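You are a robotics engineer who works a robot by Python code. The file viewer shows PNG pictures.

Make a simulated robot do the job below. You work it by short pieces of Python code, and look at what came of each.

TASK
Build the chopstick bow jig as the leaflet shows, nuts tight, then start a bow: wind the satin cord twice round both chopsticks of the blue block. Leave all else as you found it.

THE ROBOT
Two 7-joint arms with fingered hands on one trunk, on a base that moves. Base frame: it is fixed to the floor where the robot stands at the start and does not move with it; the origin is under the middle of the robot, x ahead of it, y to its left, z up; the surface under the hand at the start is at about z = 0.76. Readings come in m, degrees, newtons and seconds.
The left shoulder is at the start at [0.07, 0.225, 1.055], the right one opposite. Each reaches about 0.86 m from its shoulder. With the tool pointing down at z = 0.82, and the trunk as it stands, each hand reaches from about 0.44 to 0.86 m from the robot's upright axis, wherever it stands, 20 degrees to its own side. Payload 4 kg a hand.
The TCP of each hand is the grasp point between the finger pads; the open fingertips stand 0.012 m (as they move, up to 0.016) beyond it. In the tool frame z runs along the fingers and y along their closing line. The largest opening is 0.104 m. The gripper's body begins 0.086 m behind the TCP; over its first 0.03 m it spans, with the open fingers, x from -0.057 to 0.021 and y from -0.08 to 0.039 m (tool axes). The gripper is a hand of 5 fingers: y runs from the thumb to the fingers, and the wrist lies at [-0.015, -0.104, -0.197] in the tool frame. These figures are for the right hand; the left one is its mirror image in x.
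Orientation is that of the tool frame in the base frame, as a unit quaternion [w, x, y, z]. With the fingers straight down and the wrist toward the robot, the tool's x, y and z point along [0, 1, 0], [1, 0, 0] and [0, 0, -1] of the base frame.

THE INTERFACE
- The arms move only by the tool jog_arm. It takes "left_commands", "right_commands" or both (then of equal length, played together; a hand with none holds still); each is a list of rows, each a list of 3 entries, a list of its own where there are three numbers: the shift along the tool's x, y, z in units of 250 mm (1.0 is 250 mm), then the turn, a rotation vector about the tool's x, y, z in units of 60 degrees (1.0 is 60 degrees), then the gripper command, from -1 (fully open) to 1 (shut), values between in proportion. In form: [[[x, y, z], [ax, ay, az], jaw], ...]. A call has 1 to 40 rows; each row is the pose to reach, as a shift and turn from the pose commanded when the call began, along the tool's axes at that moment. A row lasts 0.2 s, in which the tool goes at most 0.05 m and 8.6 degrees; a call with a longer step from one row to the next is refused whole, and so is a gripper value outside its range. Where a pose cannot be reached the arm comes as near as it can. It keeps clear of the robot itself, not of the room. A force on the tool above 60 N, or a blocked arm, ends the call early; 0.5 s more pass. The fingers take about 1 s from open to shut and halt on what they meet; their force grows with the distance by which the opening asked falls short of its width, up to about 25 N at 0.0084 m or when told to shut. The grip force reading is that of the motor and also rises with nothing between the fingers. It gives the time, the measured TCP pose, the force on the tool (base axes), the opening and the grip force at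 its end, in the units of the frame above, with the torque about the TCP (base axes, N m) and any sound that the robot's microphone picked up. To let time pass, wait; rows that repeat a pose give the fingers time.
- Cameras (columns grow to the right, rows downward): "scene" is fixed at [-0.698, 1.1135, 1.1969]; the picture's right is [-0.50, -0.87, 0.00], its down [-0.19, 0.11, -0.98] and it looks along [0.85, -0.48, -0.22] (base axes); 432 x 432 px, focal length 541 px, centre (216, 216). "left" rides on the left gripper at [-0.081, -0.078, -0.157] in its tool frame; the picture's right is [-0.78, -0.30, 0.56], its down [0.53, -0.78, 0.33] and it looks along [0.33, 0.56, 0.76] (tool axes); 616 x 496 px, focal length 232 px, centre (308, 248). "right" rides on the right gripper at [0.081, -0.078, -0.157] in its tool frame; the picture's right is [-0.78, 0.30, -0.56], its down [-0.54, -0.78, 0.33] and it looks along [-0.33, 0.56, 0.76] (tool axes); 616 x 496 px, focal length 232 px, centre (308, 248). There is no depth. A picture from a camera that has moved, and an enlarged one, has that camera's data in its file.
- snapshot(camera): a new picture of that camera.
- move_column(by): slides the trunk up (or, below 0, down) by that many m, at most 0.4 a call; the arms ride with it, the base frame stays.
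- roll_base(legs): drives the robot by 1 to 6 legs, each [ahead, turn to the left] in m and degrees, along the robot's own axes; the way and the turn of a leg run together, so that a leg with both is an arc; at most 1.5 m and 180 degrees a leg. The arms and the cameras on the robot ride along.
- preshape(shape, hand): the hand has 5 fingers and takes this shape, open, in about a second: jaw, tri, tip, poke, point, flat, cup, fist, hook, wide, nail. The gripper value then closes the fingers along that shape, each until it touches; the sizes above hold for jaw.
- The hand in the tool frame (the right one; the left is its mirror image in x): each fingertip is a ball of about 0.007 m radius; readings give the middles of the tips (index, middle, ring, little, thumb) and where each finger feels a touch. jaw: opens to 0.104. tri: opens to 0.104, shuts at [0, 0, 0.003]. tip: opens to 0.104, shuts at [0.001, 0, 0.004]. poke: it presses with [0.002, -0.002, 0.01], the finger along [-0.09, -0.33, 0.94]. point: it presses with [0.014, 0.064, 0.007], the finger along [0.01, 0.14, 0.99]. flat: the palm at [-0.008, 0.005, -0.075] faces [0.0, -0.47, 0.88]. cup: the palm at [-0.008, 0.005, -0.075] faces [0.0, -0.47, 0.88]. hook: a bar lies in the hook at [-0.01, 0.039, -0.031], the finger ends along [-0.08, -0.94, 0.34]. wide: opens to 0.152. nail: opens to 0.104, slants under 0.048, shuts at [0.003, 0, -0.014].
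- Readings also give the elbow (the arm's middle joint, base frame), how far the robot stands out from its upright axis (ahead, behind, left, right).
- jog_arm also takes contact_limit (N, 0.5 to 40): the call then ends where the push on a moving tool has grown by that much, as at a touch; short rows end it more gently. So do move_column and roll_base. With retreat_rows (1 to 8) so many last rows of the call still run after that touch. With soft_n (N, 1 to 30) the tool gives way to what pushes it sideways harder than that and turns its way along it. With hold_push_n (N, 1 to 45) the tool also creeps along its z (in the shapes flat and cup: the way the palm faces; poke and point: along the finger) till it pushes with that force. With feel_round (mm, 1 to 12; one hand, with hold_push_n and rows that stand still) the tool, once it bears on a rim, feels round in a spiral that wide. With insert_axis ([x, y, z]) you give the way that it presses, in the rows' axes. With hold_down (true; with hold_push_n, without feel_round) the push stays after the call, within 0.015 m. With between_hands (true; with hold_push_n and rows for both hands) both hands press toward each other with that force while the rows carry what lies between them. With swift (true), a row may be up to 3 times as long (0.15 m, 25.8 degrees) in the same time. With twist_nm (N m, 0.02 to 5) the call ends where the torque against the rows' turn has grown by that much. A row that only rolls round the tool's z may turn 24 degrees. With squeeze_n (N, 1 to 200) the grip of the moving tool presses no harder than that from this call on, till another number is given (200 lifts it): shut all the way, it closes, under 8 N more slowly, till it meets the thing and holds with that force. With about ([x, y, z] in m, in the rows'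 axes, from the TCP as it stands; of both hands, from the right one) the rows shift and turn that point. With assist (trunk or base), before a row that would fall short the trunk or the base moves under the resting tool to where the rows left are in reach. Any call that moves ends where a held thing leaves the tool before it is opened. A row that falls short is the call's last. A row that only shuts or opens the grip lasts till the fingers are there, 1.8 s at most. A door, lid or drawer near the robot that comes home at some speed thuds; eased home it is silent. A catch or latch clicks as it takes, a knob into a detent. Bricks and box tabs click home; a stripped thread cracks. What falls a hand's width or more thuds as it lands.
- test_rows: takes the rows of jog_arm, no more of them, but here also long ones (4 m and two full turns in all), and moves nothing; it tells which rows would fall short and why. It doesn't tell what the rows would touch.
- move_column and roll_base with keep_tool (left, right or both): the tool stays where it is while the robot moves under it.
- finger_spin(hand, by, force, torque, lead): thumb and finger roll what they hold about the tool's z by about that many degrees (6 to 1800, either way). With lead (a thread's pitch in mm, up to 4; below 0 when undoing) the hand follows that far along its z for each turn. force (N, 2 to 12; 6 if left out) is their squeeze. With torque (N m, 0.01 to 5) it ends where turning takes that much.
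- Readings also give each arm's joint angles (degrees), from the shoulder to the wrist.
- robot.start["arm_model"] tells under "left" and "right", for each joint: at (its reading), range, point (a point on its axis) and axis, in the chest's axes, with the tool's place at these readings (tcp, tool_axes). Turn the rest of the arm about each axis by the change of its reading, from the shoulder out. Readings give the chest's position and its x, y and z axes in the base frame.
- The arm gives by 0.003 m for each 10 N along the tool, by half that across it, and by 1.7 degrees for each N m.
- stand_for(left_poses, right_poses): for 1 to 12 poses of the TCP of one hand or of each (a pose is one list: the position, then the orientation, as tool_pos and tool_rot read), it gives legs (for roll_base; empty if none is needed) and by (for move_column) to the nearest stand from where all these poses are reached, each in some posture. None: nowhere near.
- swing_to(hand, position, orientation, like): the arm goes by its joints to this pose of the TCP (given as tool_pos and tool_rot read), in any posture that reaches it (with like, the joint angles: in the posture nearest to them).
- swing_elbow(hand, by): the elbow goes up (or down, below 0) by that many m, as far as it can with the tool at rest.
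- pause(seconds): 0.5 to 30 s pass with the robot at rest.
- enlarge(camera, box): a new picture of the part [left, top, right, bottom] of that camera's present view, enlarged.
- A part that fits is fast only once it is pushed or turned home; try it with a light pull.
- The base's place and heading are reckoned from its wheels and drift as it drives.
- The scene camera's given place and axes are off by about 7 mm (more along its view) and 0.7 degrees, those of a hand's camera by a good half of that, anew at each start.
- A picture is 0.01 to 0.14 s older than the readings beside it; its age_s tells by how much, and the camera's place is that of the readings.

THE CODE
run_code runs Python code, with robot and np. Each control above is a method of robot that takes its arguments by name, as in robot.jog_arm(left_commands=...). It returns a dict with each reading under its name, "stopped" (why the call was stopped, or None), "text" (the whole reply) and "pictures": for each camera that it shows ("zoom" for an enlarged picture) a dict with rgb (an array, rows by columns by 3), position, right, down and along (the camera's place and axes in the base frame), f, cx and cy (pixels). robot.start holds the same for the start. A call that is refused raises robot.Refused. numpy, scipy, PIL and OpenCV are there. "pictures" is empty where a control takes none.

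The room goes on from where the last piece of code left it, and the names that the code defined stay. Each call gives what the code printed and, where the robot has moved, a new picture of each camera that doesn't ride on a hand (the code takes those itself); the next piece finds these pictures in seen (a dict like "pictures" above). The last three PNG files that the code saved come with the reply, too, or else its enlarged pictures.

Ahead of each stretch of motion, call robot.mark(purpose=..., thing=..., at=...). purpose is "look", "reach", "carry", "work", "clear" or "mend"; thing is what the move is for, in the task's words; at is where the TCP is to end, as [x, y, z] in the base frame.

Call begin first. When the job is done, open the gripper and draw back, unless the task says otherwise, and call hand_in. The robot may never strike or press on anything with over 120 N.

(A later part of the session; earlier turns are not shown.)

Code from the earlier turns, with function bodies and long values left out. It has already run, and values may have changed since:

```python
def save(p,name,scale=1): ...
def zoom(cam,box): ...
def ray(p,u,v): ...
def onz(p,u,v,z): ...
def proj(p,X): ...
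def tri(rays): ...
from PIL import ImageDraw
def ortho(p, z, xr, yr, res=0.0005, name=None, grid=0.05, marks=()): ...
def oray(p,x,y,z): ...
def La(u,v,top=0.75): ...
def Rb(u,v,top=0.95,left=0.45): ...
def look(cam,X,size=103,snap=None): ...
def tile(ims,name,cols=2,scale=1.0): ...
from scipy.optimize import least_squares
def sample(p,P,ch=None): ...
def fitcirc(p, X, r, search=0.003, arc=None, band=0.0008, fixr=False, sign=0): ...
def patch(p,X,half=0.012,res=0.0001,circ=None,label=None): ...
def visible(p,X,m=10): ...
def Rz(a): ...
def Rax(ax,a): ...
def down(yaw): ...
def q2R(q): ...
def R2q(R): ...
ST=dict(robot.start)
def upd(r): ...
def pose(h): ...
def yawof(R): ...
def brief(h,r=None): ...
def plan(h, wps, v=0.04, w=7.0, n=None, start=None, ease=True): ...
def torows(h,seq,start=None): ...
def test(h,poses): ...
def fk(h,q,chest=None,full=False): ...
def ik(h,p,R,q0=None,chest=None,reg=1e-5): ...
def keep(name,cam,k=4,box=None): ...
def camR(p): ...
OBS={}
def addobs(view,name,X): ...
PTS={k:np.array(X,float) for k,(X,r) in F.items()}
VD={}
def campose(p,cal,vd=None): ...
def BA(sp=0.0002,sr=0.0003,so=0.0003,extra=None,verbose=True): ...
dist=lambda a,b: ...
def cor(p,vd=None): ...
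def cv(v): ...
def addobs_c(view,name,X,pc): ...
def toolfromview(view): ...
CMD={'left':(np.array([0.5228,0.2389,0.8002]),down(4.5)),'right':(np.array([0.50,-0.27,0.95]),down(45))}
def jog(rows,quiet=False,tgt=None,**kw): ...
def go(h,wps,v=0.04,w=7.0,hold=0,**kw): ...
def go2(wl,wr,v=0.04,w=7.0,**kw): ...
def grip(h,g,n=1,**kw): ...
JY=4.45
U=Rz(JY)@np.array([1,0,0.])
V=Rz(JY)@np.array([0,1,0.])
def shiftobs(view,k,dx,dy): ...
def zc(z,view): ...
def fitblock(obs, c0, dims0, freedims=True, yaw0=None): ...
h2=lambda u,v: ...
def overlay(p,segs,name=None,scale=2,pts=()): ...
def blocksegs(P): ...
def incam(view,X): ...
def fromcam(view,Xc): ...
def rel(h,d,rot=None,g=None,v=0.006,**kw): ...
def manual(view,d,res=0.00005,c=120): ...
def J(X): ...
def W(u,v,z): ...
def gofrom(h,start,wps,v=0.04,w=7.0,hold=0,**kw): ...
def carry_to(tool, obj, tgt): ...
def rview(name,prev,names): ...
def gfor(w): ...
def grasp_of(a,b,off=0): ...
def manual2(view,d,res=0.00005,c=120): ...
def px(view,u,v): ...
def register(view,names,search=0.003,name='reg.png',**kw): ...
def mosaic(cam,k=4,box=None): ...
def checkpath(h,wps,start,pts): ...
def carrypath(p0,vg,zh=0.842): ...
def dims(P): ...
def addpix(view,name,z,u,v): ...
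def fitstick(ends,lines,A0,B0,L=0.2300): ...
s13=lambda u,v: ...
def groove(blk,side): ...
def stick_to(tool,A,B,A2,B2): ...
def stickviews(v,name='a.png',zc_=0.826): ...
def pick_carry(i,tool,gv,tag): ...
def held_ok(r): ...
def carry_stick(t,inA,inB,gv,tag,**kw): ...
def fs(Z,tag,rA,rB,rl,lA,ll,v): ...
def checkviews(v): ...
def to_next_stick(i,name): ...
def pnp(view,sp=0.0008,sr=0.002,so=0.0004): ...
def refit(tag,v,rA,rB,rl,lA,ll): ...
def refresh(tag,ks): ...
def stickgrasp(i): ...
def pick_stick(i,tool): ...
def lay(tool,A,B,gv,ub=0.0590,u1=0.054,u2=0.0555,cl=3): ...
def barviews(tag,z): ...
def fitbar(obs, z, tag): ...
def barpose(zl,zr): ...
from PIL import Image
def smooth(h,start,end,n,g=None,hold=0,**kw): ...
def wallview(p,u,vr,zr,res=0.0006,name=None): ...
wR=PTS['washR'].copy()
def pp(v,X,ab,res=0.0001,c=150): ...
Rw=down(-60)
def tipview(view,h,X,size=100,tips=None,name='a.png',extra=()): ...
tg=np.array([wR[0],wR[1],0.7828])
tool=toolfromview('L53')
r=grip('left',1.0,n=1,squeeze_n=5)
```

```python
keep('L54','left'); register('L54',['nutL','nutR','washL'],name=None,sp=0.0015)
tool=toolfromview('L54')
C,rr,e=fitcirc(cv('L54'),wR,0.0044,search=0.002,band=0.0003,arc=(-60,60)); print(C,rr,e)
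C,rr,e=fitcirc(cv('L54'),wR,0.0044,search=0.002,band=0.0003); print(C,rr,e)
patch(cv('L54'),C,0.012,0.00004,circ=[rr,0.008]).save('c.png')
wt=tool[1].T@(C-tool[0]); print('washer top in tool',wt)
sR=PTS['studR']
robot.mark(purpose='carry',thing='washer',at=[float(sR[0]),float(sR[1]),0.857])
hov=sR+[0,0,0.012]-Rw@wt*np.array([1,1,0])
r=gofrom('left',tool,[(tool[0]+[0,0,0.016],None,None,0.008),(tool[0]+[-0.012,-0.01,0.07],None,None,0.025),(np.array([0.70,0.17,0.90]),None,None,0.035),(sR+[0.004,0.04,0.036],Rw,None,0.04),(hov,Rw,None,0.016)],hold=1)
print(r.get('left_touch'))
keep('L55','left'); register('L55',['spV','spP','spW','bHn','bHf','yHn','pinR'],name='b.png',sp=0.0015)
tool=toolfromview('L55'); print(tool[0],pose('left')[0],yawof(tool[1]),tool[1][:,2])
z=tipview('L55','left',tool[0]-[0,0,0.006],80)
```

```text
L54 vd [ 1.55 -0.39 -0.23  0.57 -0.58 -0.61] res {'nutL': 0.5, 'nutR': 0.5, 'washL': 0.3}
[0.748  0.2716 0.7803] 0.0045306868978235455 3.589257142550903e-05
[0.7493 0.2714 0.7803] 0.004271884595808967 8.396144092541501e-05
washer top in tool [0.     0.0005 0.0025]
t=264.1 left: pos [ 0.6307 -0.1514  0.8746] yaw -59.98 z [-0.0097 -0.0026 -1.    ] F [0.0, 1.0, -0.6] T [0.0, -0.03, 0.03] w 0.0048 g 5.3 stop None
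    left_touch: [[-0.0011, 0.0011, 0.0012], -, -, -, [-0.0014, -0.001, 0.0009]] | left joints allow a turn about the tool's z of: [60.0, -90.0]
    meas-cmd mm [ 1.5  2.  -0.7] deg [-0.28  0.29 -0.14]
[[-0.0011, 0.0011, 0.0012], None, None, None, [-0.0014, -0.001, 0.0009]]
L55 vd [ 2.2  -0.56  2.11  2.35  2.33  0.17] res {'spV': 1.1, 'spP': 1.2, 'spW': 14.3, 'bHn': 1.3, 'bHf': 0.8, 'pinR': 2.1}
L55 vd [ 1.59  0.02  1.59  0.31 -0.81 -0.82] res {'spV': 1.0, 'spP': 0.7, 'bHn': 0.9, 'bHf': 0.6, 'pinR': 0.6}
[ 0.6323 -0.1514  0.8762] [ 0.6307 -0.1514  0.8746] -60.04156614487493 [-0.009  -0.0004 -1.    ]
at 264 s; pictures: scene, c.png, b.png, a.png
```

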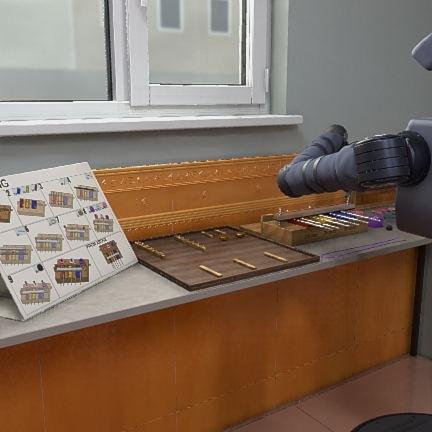

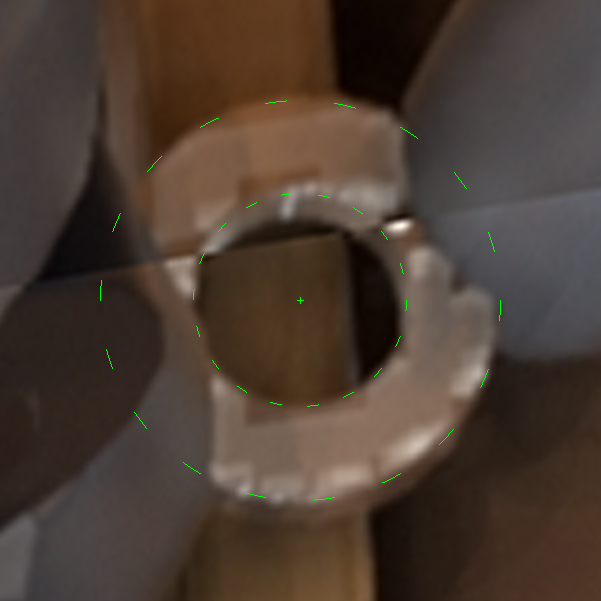

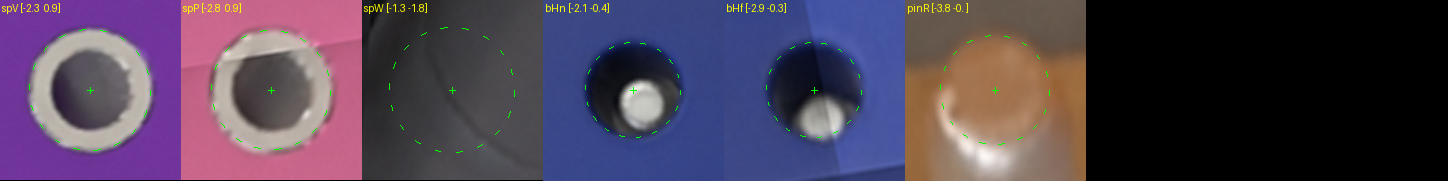

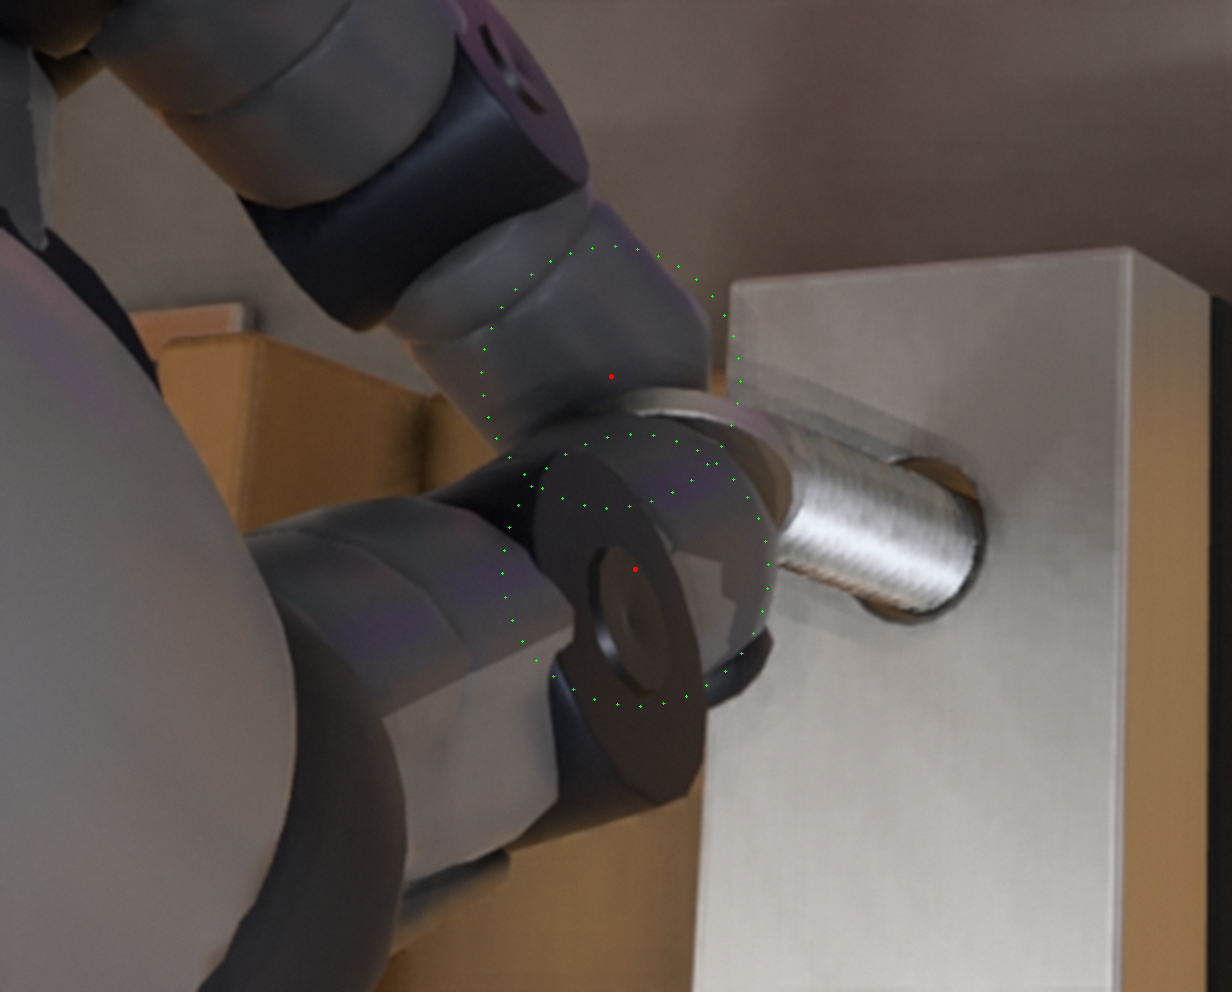

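```python
print(ST['left_fingertips'],ST['left_width'])
z=look('right',tool[0],50); Image.fromarray(z['rgb']).resize((1232,992),Image.BICUBIC).save('a.png')
z=look('right',tool[0]+[0,0,0.05],200); Image.fromarray(z['rgb']).resize((1232,992),Image.BICUBIC).save('b.png')
```

```text
[[-0.0022, 0.0048, 0.002], [0.0082, -0.0028, -0.0565], [0.0249, -0.0051, -0.0639], [0.0374, -0.0064, -0.0693], [0.0, -0.0058, 0.0017]] 0.0048
at 264 s; pictures: a.png, b.png
```

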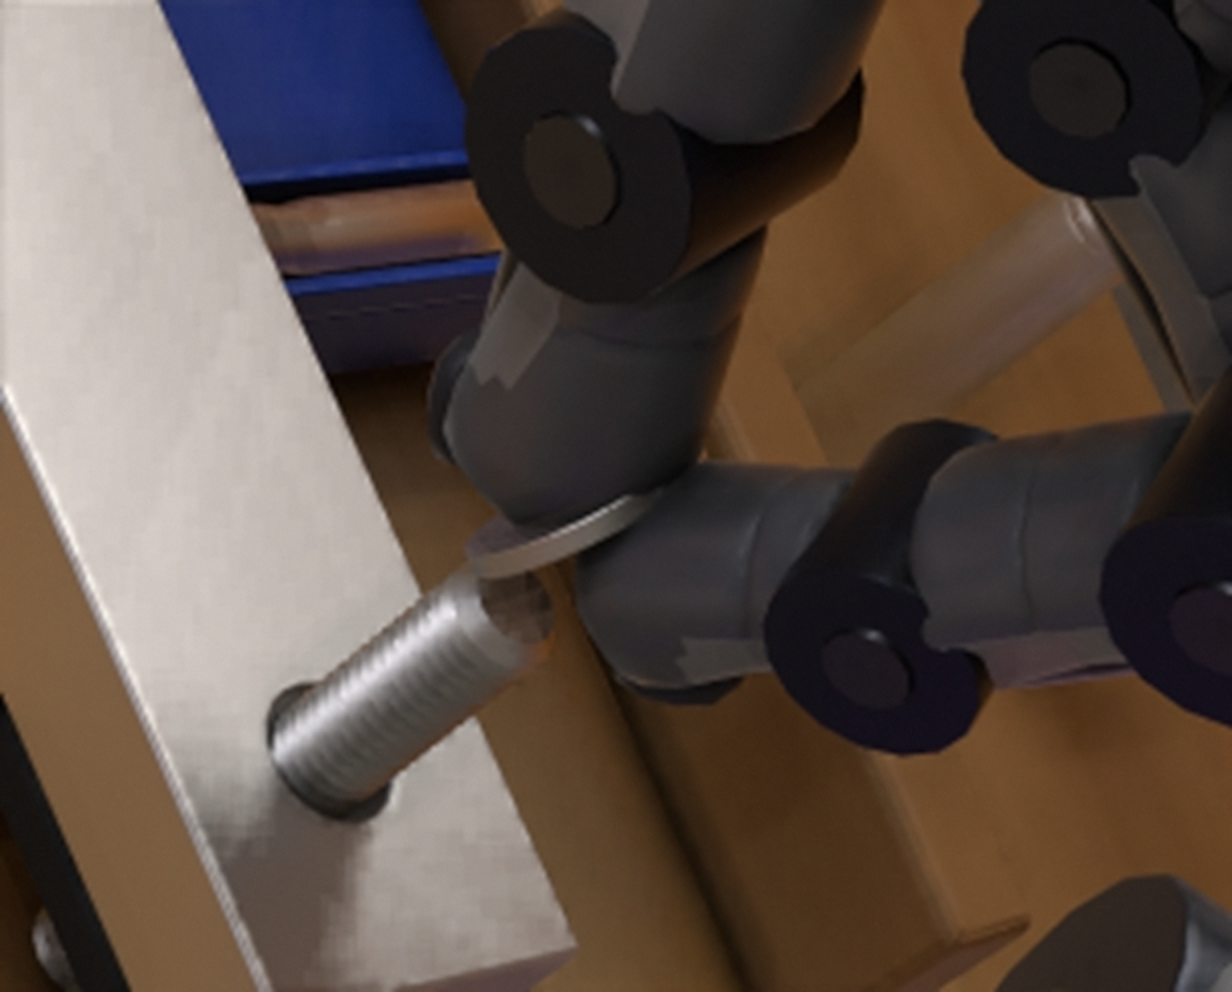

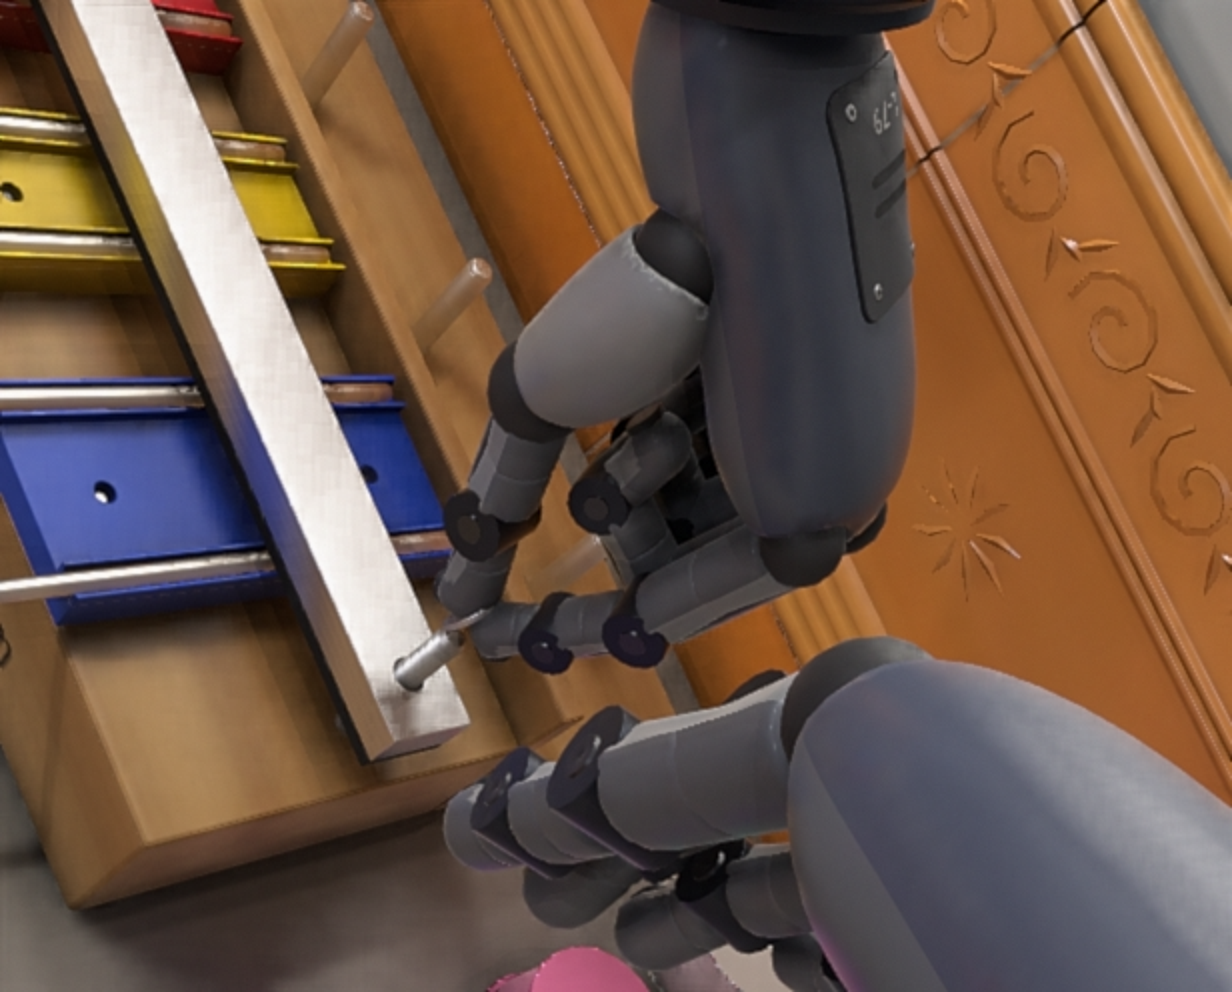

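```python
keep('R55','right'); VD['R55']=np.zeros(6); register('R55',['studL','spV','spP','rHn','yHn','bHn','pinM','pinL'],name=None,sp=0.002,sr=0.002)
def ring(C,n,r,k=40):
    n=np.array(n,float); n/=np.linalg.norm(n); e1=np.cross(n,[0.3,0.2,1]); e1/=np.linalg.norm(e1); e2=np.cross(n,e1)
    th=np.linspace(0,2*np.pi,k,endpoint=False); return C+r*(np.cos(th)[:,None]*e1+np.sin(th)[:,None]*e2)
def ovl(z,pts,name,S=2):
    im=Image.fromarray(z['rgb']).resize((z['rgb'].shape[1]*S,z['rgb'].shape[0]*S),Image.BICUBIC); d=ImageDraw.Draw(im)
    for P in pts:
        u,v=proj(z,P)*S; d.ellipse([u-1.2,v-1.2,u+1.2,v+1.2],fill=(0,255,0))
    if name: im.save(name)
    return im
zR=zc(look('right',tool[0],50),'R55'); zL=zc(look('left',tool[0],60),'L55')
C=tool[0]+tool[1]@np.array([-0.0012,0,0.002]); n=tool[1]@np.array([0,1,0])
pts=np.vstack([ring(C+n*s,n,0.008) for s in(-0.001,0.001)])
ovl(zR,pts,'a.png'); ovl(zL,pts,'b.png')
```

```text
R55 vd [-0.5  -1.32  0.18 -0.38  0.31 -1.86] res {'studL': 0.4, 'spV': 0.2, 'spP': 0.7, 'rHn': 0.5, 'yHn': 0.1, 'bHn': 1.5}
at 264 s; pictures: a.png, b.png
```

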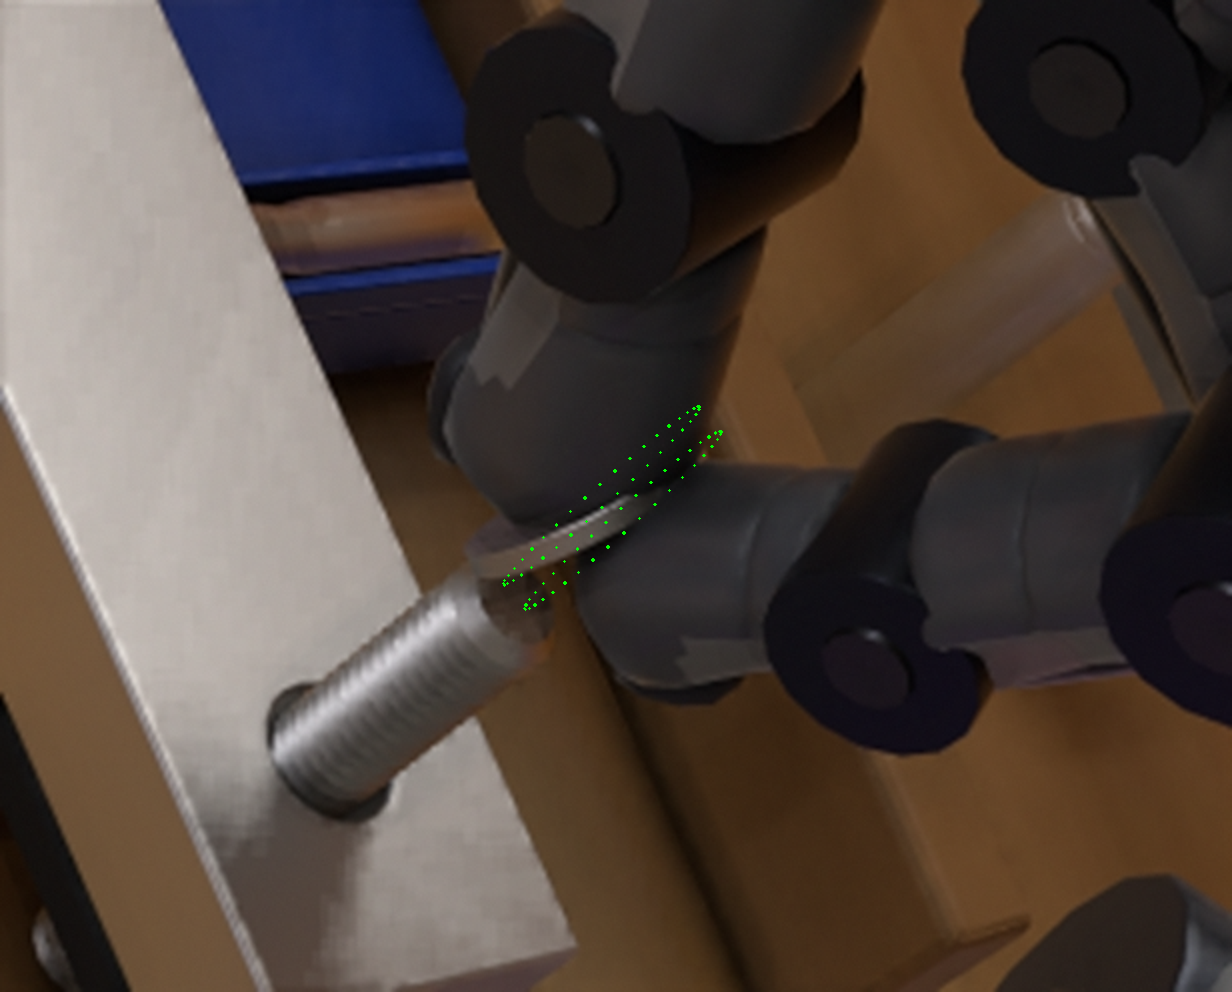

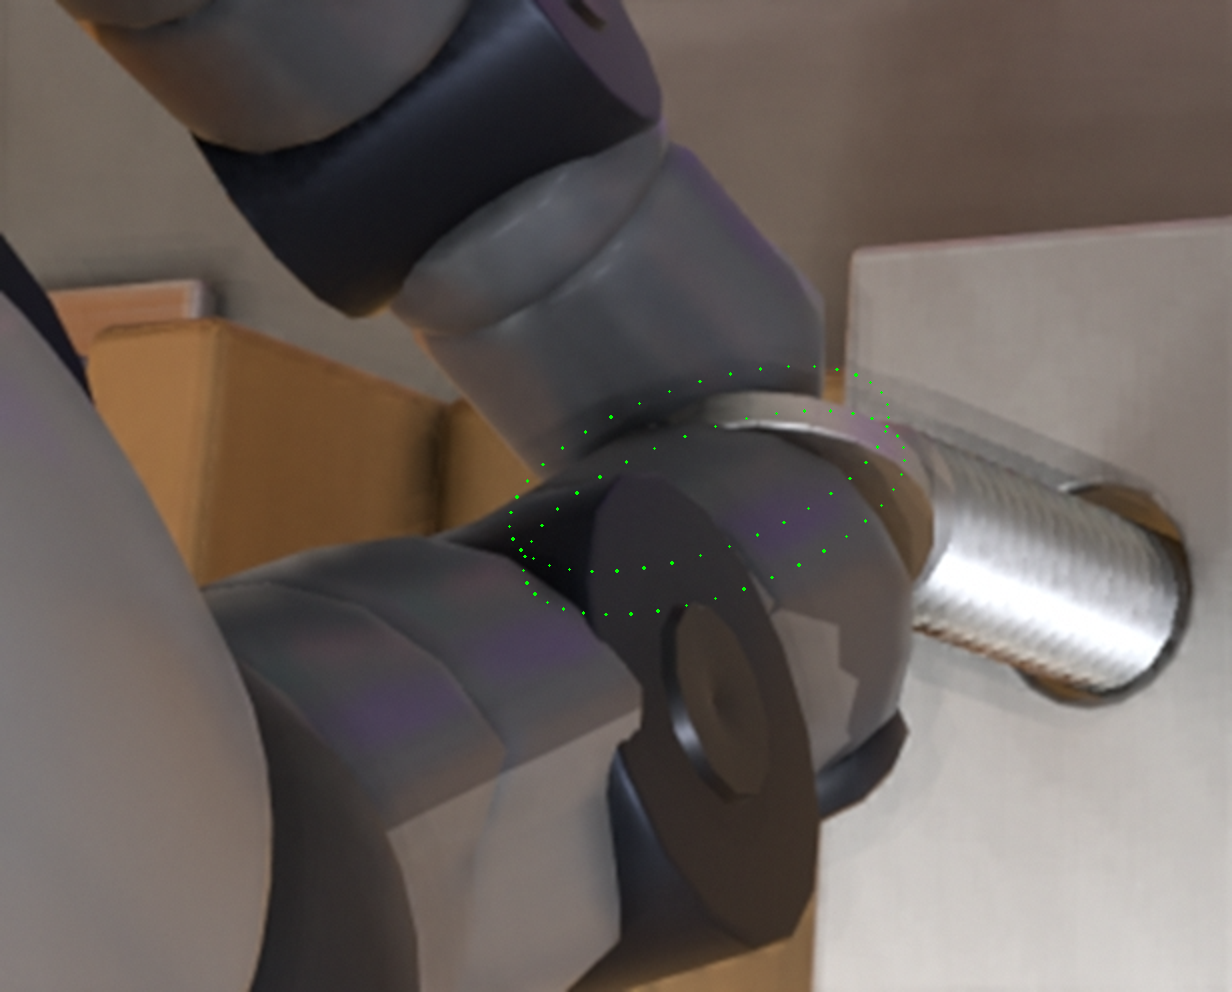

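```python
Rr=down(JY); edge=np.array([-0.001,-0.003,0.0105])
tg=np.array([0.734,0.2719,0.7787])-Rr@edge
robot.mark(purpose='mend',thing='washer',at=[float(a) for a in tg])
r=gofrom('left',tool,[(tool[0]+[0.002,0.01,0.02],None,None,0.012),(np.array([0.70,0.17,0.895]),down(-15),None,0.04),(tg+[-0.004,-0.006,0.06],Rr,None,0.035),(tg+[0,0,0.008],Rr,None,0.018)],hold=1)
print(r.get('left_touch'))
keep('L56','left'); register('L56',['nutL','nutR','washL','pinL','rHf','rHn','studL'],name='b.png',sp=0.0015)
tool=toolfromview('L56'); print(tool[0],pose('left')[0],yawof(tool[1]),tool[1][:,2],tg)
zL=zc(look('left',tool[0]-[0,0,0.008],90),'L56')
cl=[np.array([0.7484,0.2728,0.7787])+U*s+V*t for s in np.arange(-0.03,0.031,0.003) for t in(-0.004,0.004)]
ovl(zL,cl,'a.png')
```

```text
t=268.3 left: pos [0.7335 0.2727 0.7972] yaw 4.78 z [-0.0001  0.0028 -1.    ] F [-0.4, 0.0, -0.6] T [-0.04, 0.01, 0.0] w 0.0057 g 4.6 stop None
    left_touch: [[-0.0013, -0.0004, 0.0014], -, -, -, [-0.0011, -0.0012, 0.0007]] | left joints allow a turn about the tool's z of: [100.0, -110.0]
    meas-cmd mm [ 0.8  1.1 -0.7] deg [0.   0.25 0.13]
[[-0.0013, -0.0004, 0.0014], None, None, None, [-0.0011, -0.0012, 0.0007]]
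L56 vd [-0.85 -0.47  3.7  -0.07 -4.35 -3.74] res {'nutL': 7.2, 'nutR': 1.6, 'washL': 2.6}
L56 vd [-0.29 -0.66  4.45  0.16 -0.27 -4.87] res {'nutR': 0.5, 'washL': 0.8}
[0.7351 0.2702 0.8013] [0.7335 0.2727 0.7972] 4.367208668978202 [ 0.0001  0.0022 -1.    ] [0.7369 0.2731 0.7892]
at 268 s; pictures: scene, b.png, a.png
```

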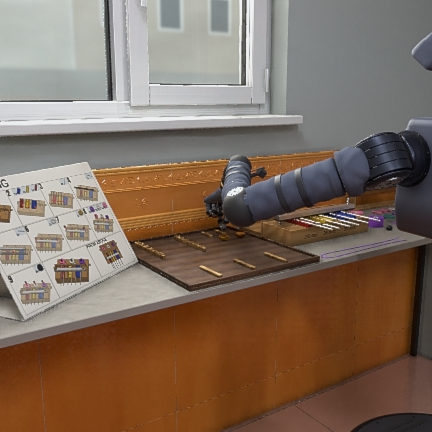

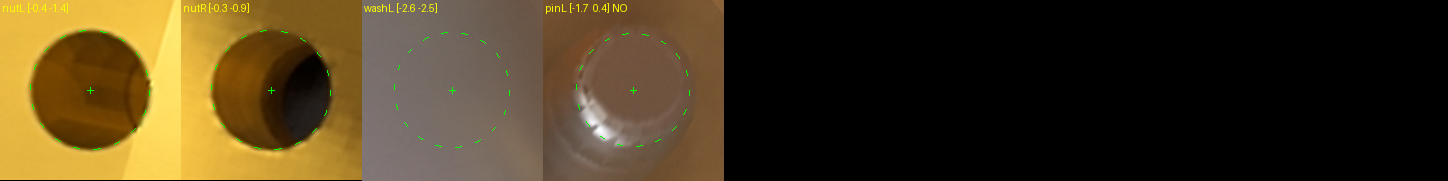

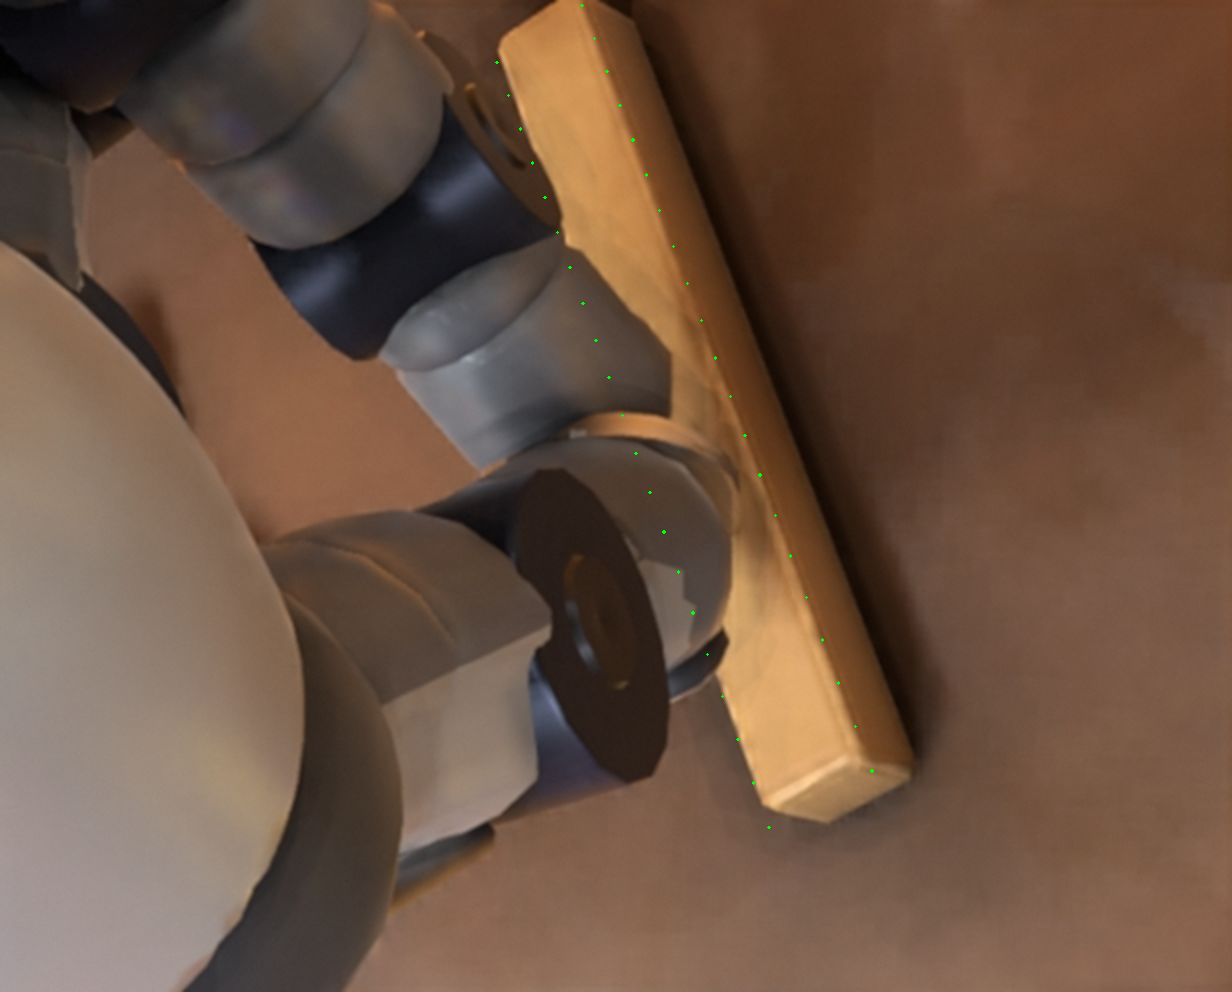

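```python
for k in [k for k in OBS if k[0]=='L56']: del OBS[k]
VD['L56']=np.zeros(6)
register('L56',['nutL','nutR'],name=None,sp=0.0015)
C,rr,e=fitcirc(cv('L56'),PTS['pinL'],0.0031,search=0.001,band=0.0003); print(C-PTS['pinL'],rr,e)
patch(cv('L56'),PTS['pinL'],0.006,0.00005,circ=0.0031).save('b.png')
tool=toolfromview('L56'); print(tool[0],pose('left')[0],yawof(tool[1]),tool[1][:,2],tg)
zL=zc(look('left',tool[0]-[0,0,0.008],90),'L56')
ovl(zL,cl,'a.png')
```

```text
L56 vd [ 0.22  0.38  1.25  0.5  -0.07 -0.49] res {'nutL': 0.2, 'nutR': 0.1}
[0.0003 0.0003 0.    ] 0.003326748560114687 8.082067044941951e-05
[0.7352 0.2716 0.7982] [0.7335 0.2727 0.7972] 4.618244620433487 [-0.0001  0.0025 -1.    ] [0.7369 0.2731 0.7892]
at 268 s; pictures: b.png, a.png
```

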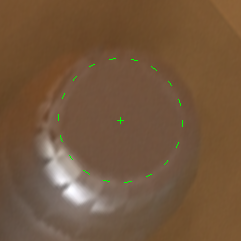

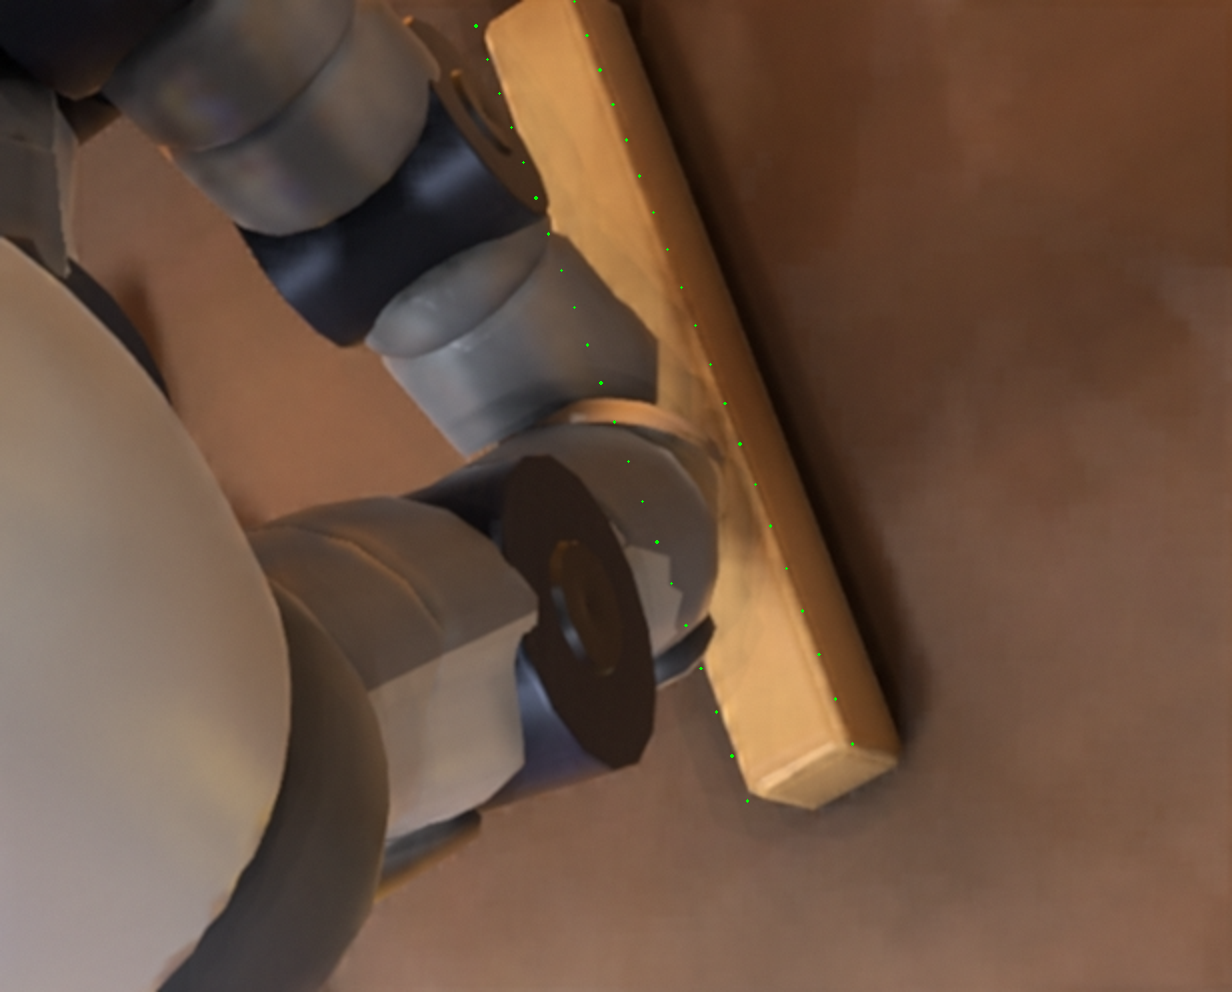

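```python
tg=np.array([0.7365,0.2728,0.7888])
r=gofrom('left',tool,[(tg,Rr,None,0.003)],contact_limit=1.5)
p0,R0=CMD['left']
seq=[(p0+np.array([0,0,dz]),R0,gfor(w)) for dz,w in((0.0003,0.006),(0.0008,0.010),(0.0013,0.014),(0.0018,0.018),(0.002,0.023),(0.003,0.028),(0.006,0.032),(0.012,0.032))]
r=jog({'left':torows('left',seq,CMD['left'])})
keep('L57','left'); register('L57',['nutL','nutR'],name=None,sp=0.0015)
tool=toolfromview('L57')
zL=zc(look('left',tool[0]-[0,0,0.015],110),'L57')
ovl(zL,cl,'a.png')
```

```text
t=269.6 left: pos [0.7348 0.2738 0.7874] yaw 4.62 z [ 0.0058 -0.0026 -1.    ] F [0.5, -0.2, 0.5] T [-0.02, 0.0, -0.01] w 0.0056 g 4.3 stop None
    left_touch: [[-0.0017, 0.0008, 0.0001], -, -, -, [-0.0008, -0.0012, 0.0014]] | left joints allow a turn about the tool's z of: [90.0, -110.0]
    meas-cmd mm [ 0.8  0.9 -1.2] deg [-0.16 -0.07  0.14]
t=272.6 left: pos [0.734  0.2733 0.7994] yaw 4.78 z [ 0.0071 -0.0011 -1.    ] F [0.1, -0.7, 0.2] T [0.02, -0.02, 0.02] w 0.0331 g 0.1 stop None
    left joints allow a turn about the tool's z of: [100.0, -110.0]
    meas-cmd mm [-0.   0.4 -1.2] deg [-0.08 -0.15  0.3 ]
L57 vd [ 2.06  0.97 -0.61  0.   -0.52 -0.13] res {'nutL': 0.1, 'nutR': 0.1}
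at 273 s; pictures: scene, a.png
```

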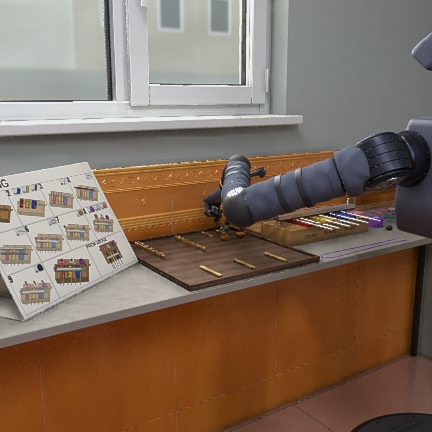

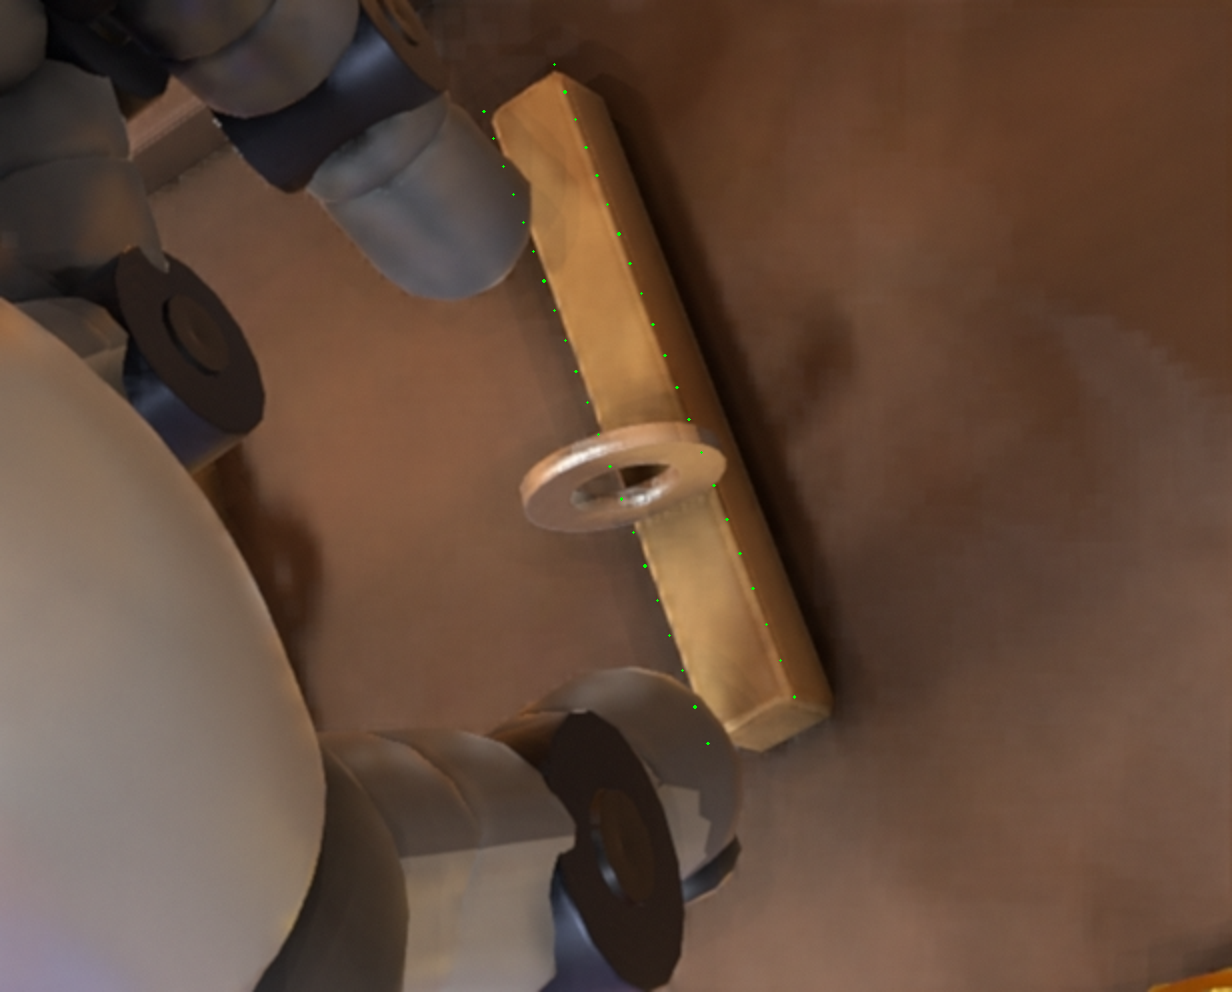

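```python
# fit near-face rim: points read from the picture (2x zoom)
px=np.array([(524,506),(560,469),(620,446),(680,441),(715,448),(725,467),(700,495),(640,520),(580,531),(540,525)])/2
def f(x):
    n=Rz(x[2])@np.array([1.,0,0]); C=np.array([x[0],x[1],0.7867])
    P=proj(zL,ring(C,n,0.008,400)); return np.array([np.linalg.norm(P-q,axis=1).min() for q in px])
s=least_squares(f,[0.734,0.272,4.],x_scale=[0.001,0.001,5],diff_step=[1e-4,1e-4,0.1]); print(s.x,s.fun.round(1))
Cw=np.array([s.x[0],s.x[1],0.7867]); print('offset from riser line',(Cw-np.array([0.7484,0.2726,0]))@V, tool[0])
ovl(zL,ring(Cw,Rz(s.x[2])@np.array([1.,0,0]),0.008),'a.png')
```

```text
[ 0.7365  0.2715 -0.8794] [0.1 0.4 0.8 0.3 0.2 0.2 0.2 0.2 0.4 0.2]
offset from riser line -0.00020791938749232042 [0.7361 0.2735 0.7991]
at 273 s; pictures: a.png
```

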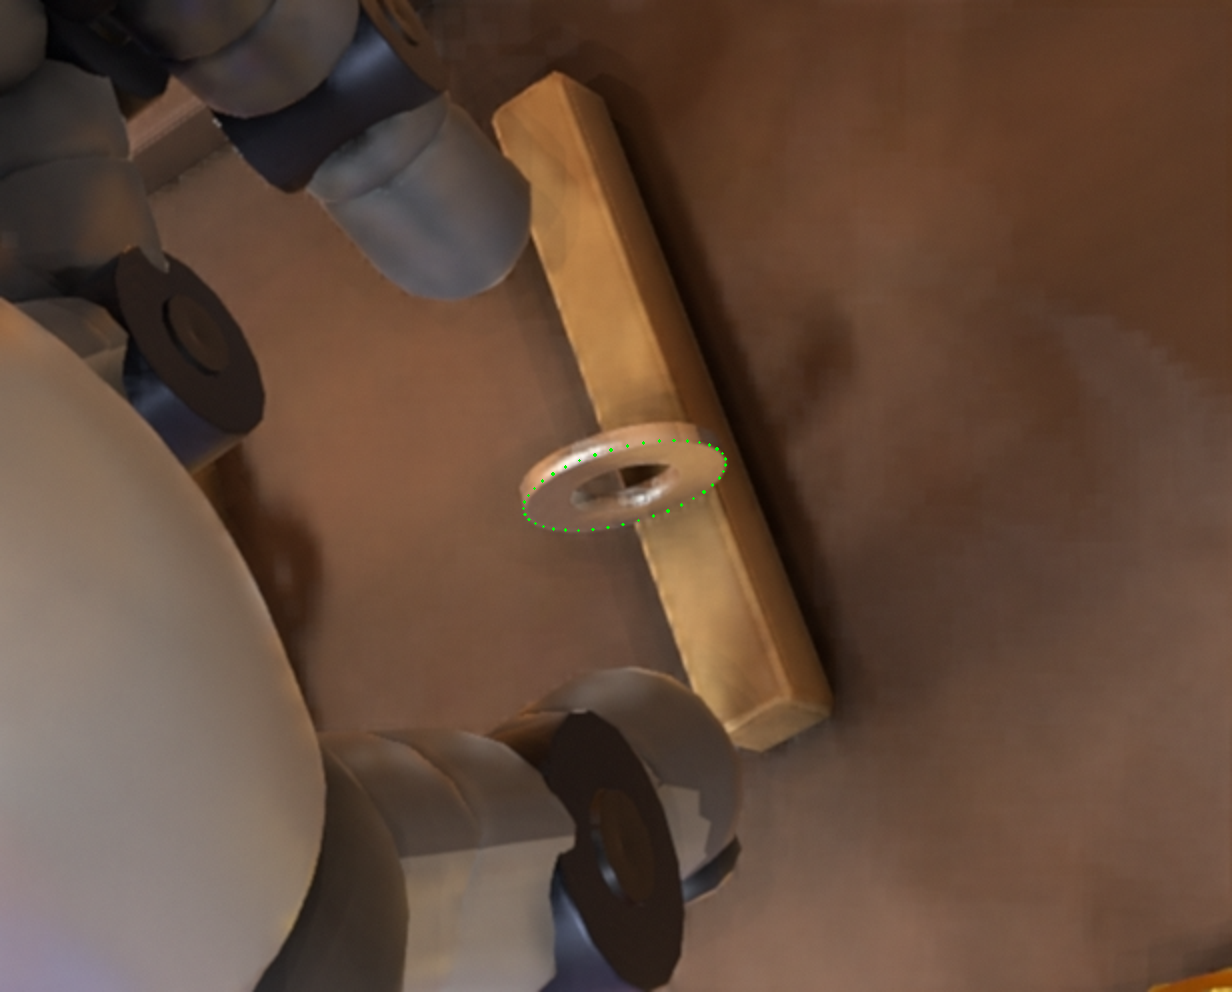

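```python
r=gofrom('left',tool,[(np.array([0.745,0.2728,0.796]),Rr,gfor(0.021),0.005),(np.array([0.7525,0.2730,0.796]),Rr,gfor(0.021),0.002),(np.array([0.7515,0.273,0.803]),Rr,gfor(0.025),0.004),(np.array([0.746,0.272,0.81]),down(-25),gfor(0.028),0.01),(np.array([0.7455,0.272,0.80]),Rw,gfor(0.028),0.01)],contact_limit=3)
keep('L58','left'); register('L58',['nutL','nutR','washL'],name='b.png',sp=0.0015)
tool=toolfromview('L58'); print(tool[0],pose('left')[0],yawof(tool[1]),tool[1][:,2])
z=tipview('L58','left',tool[0]-[0,0,0.01],110)
```

```text
t=276.7 left: pos [0.7443 0.272  0.8009] yaw -60.20 z [ 0.  0. -1.] F [-0.4, -0.4, 0.0] T [0.02, 0.0, 0.01] w 0.0286 g 0.0 stop None
    left joints allow a turn about the tool's z of: [20.0, -170.0]
    meas-cmd mm [ 0.9  0.7 -0.5] deg [-0.04 -0.06 -0.07]
L58 vd [ 1.07 -1.35  0.44 -0.41  0.03  4.54] res {'nutL': 0.6, 'nutR': 0.1, 'washL': 0.8}
[0.746  0.2715 0.8022] [0.7443 0.272  0.8009] -59.98867417595587 [ 0.     -0.0003 -1.    ]
at 277 s; pictures: scene, b.png, a.png
```

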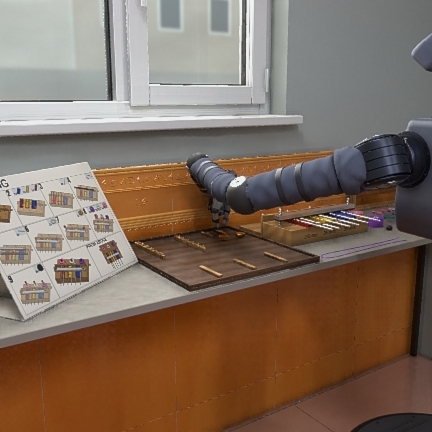

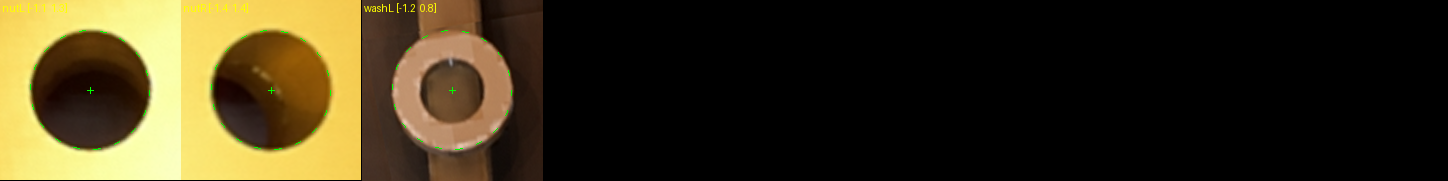

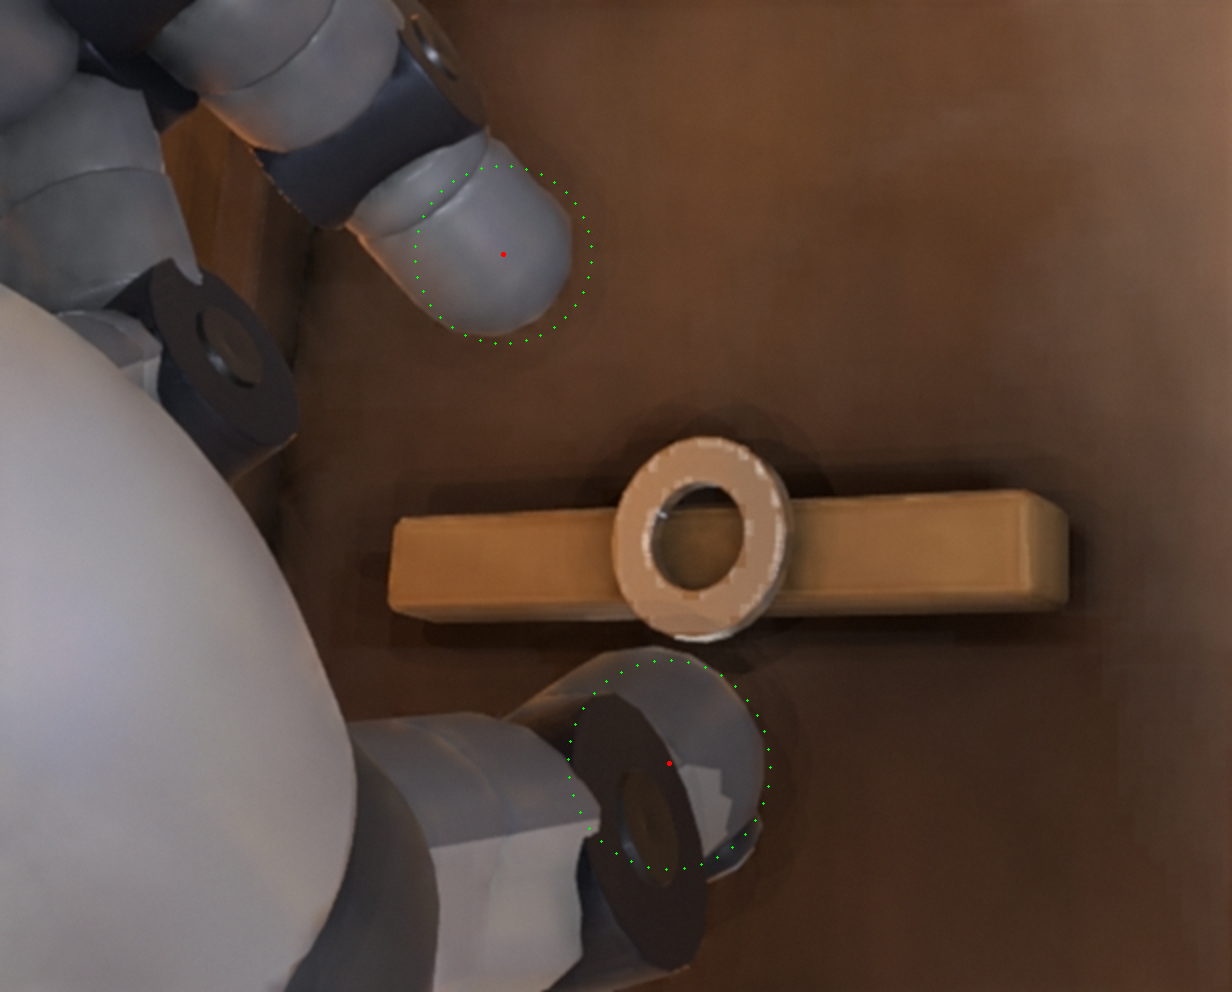

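```python
C,rr,e=fitcirc(cv('L58'),np.array([0.7455,0.272,0.7803]),0.008,search=0.004,band=0.0004); print(C,rr,e); PTS['washR']=C.copy(); wR=C.copy()
Rw2=Rw@Rax([1,0,0],-1.8)
tg=np.array([wR[0],wR[1],0.7795])-Rw2@np.array([-0.0003,0,0.0037])
print(tg)
robot.mark(purpose='reach',thing='washer',at=[float(a) for a in tg])
r=gofrom('left',tool,[(tg+[0,0,0.005],Rw2,gfor(0.024),0.006),(tg,Rw2,gfor(0.021),0.0025)],contact_limit=2.5)
keep('L59','left'); register('L59',['nutL','nutR','washR','washL'],name='b.png',sp=0.0015)
tool=toolfromview('L59'); print(tool[0],pose('left')[0],yawof(tool[1]),tool[1][:,1],'err',tool[1].T@(tg-tool[0]))
print(r['left_fingertips'])
z=tipview('L59','left',tool[0],80)
```

```text
[0.7463 0.2717 0.7803] 0.008036169828874857 4.864290786558718e-05
[0.7465 0.2719 0.7832]
t=278.4 left: pos [0.7444 0.272  0.7813] yaw -60.34 z [ 0.0139 -0.0211 -0.9997] F [0.7, 0.1, -0.7] T [0.0, 0.02, -0.02] w 0.021 g 0.2 stop None
    left joints allow a turn about the tool's z of: [20.0, -170.0]
    meas-cmd mm [ 0.5  0.2 -1.1] deg [ 0.29  0.03 -0.2 ]
L59 vd [ 1.26  0.61  1.5   0.27 -0.11  0.38] res {'nutL': 0.3, 'nutR': 0.2, 'washR': 0.1, 'washL': 0.4}
[0.7465 0.2729 0.7834] [0.7444 0.272  0.7813] -60.29319751778972 [ 0.4954 -0.8683  0.0237] err [-0.0005  0.0008  0.0002]
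[[0.0, 0.0181, 0.0035], [0.0088, -0.0025, -0.0466], [0.0255, -0.0065, -0.0554], [0.036, -0.008, -0.0619], [0.0, -0.0188, 0.0025]]
at 278 s; pictures: scene, b.png, a.png
```

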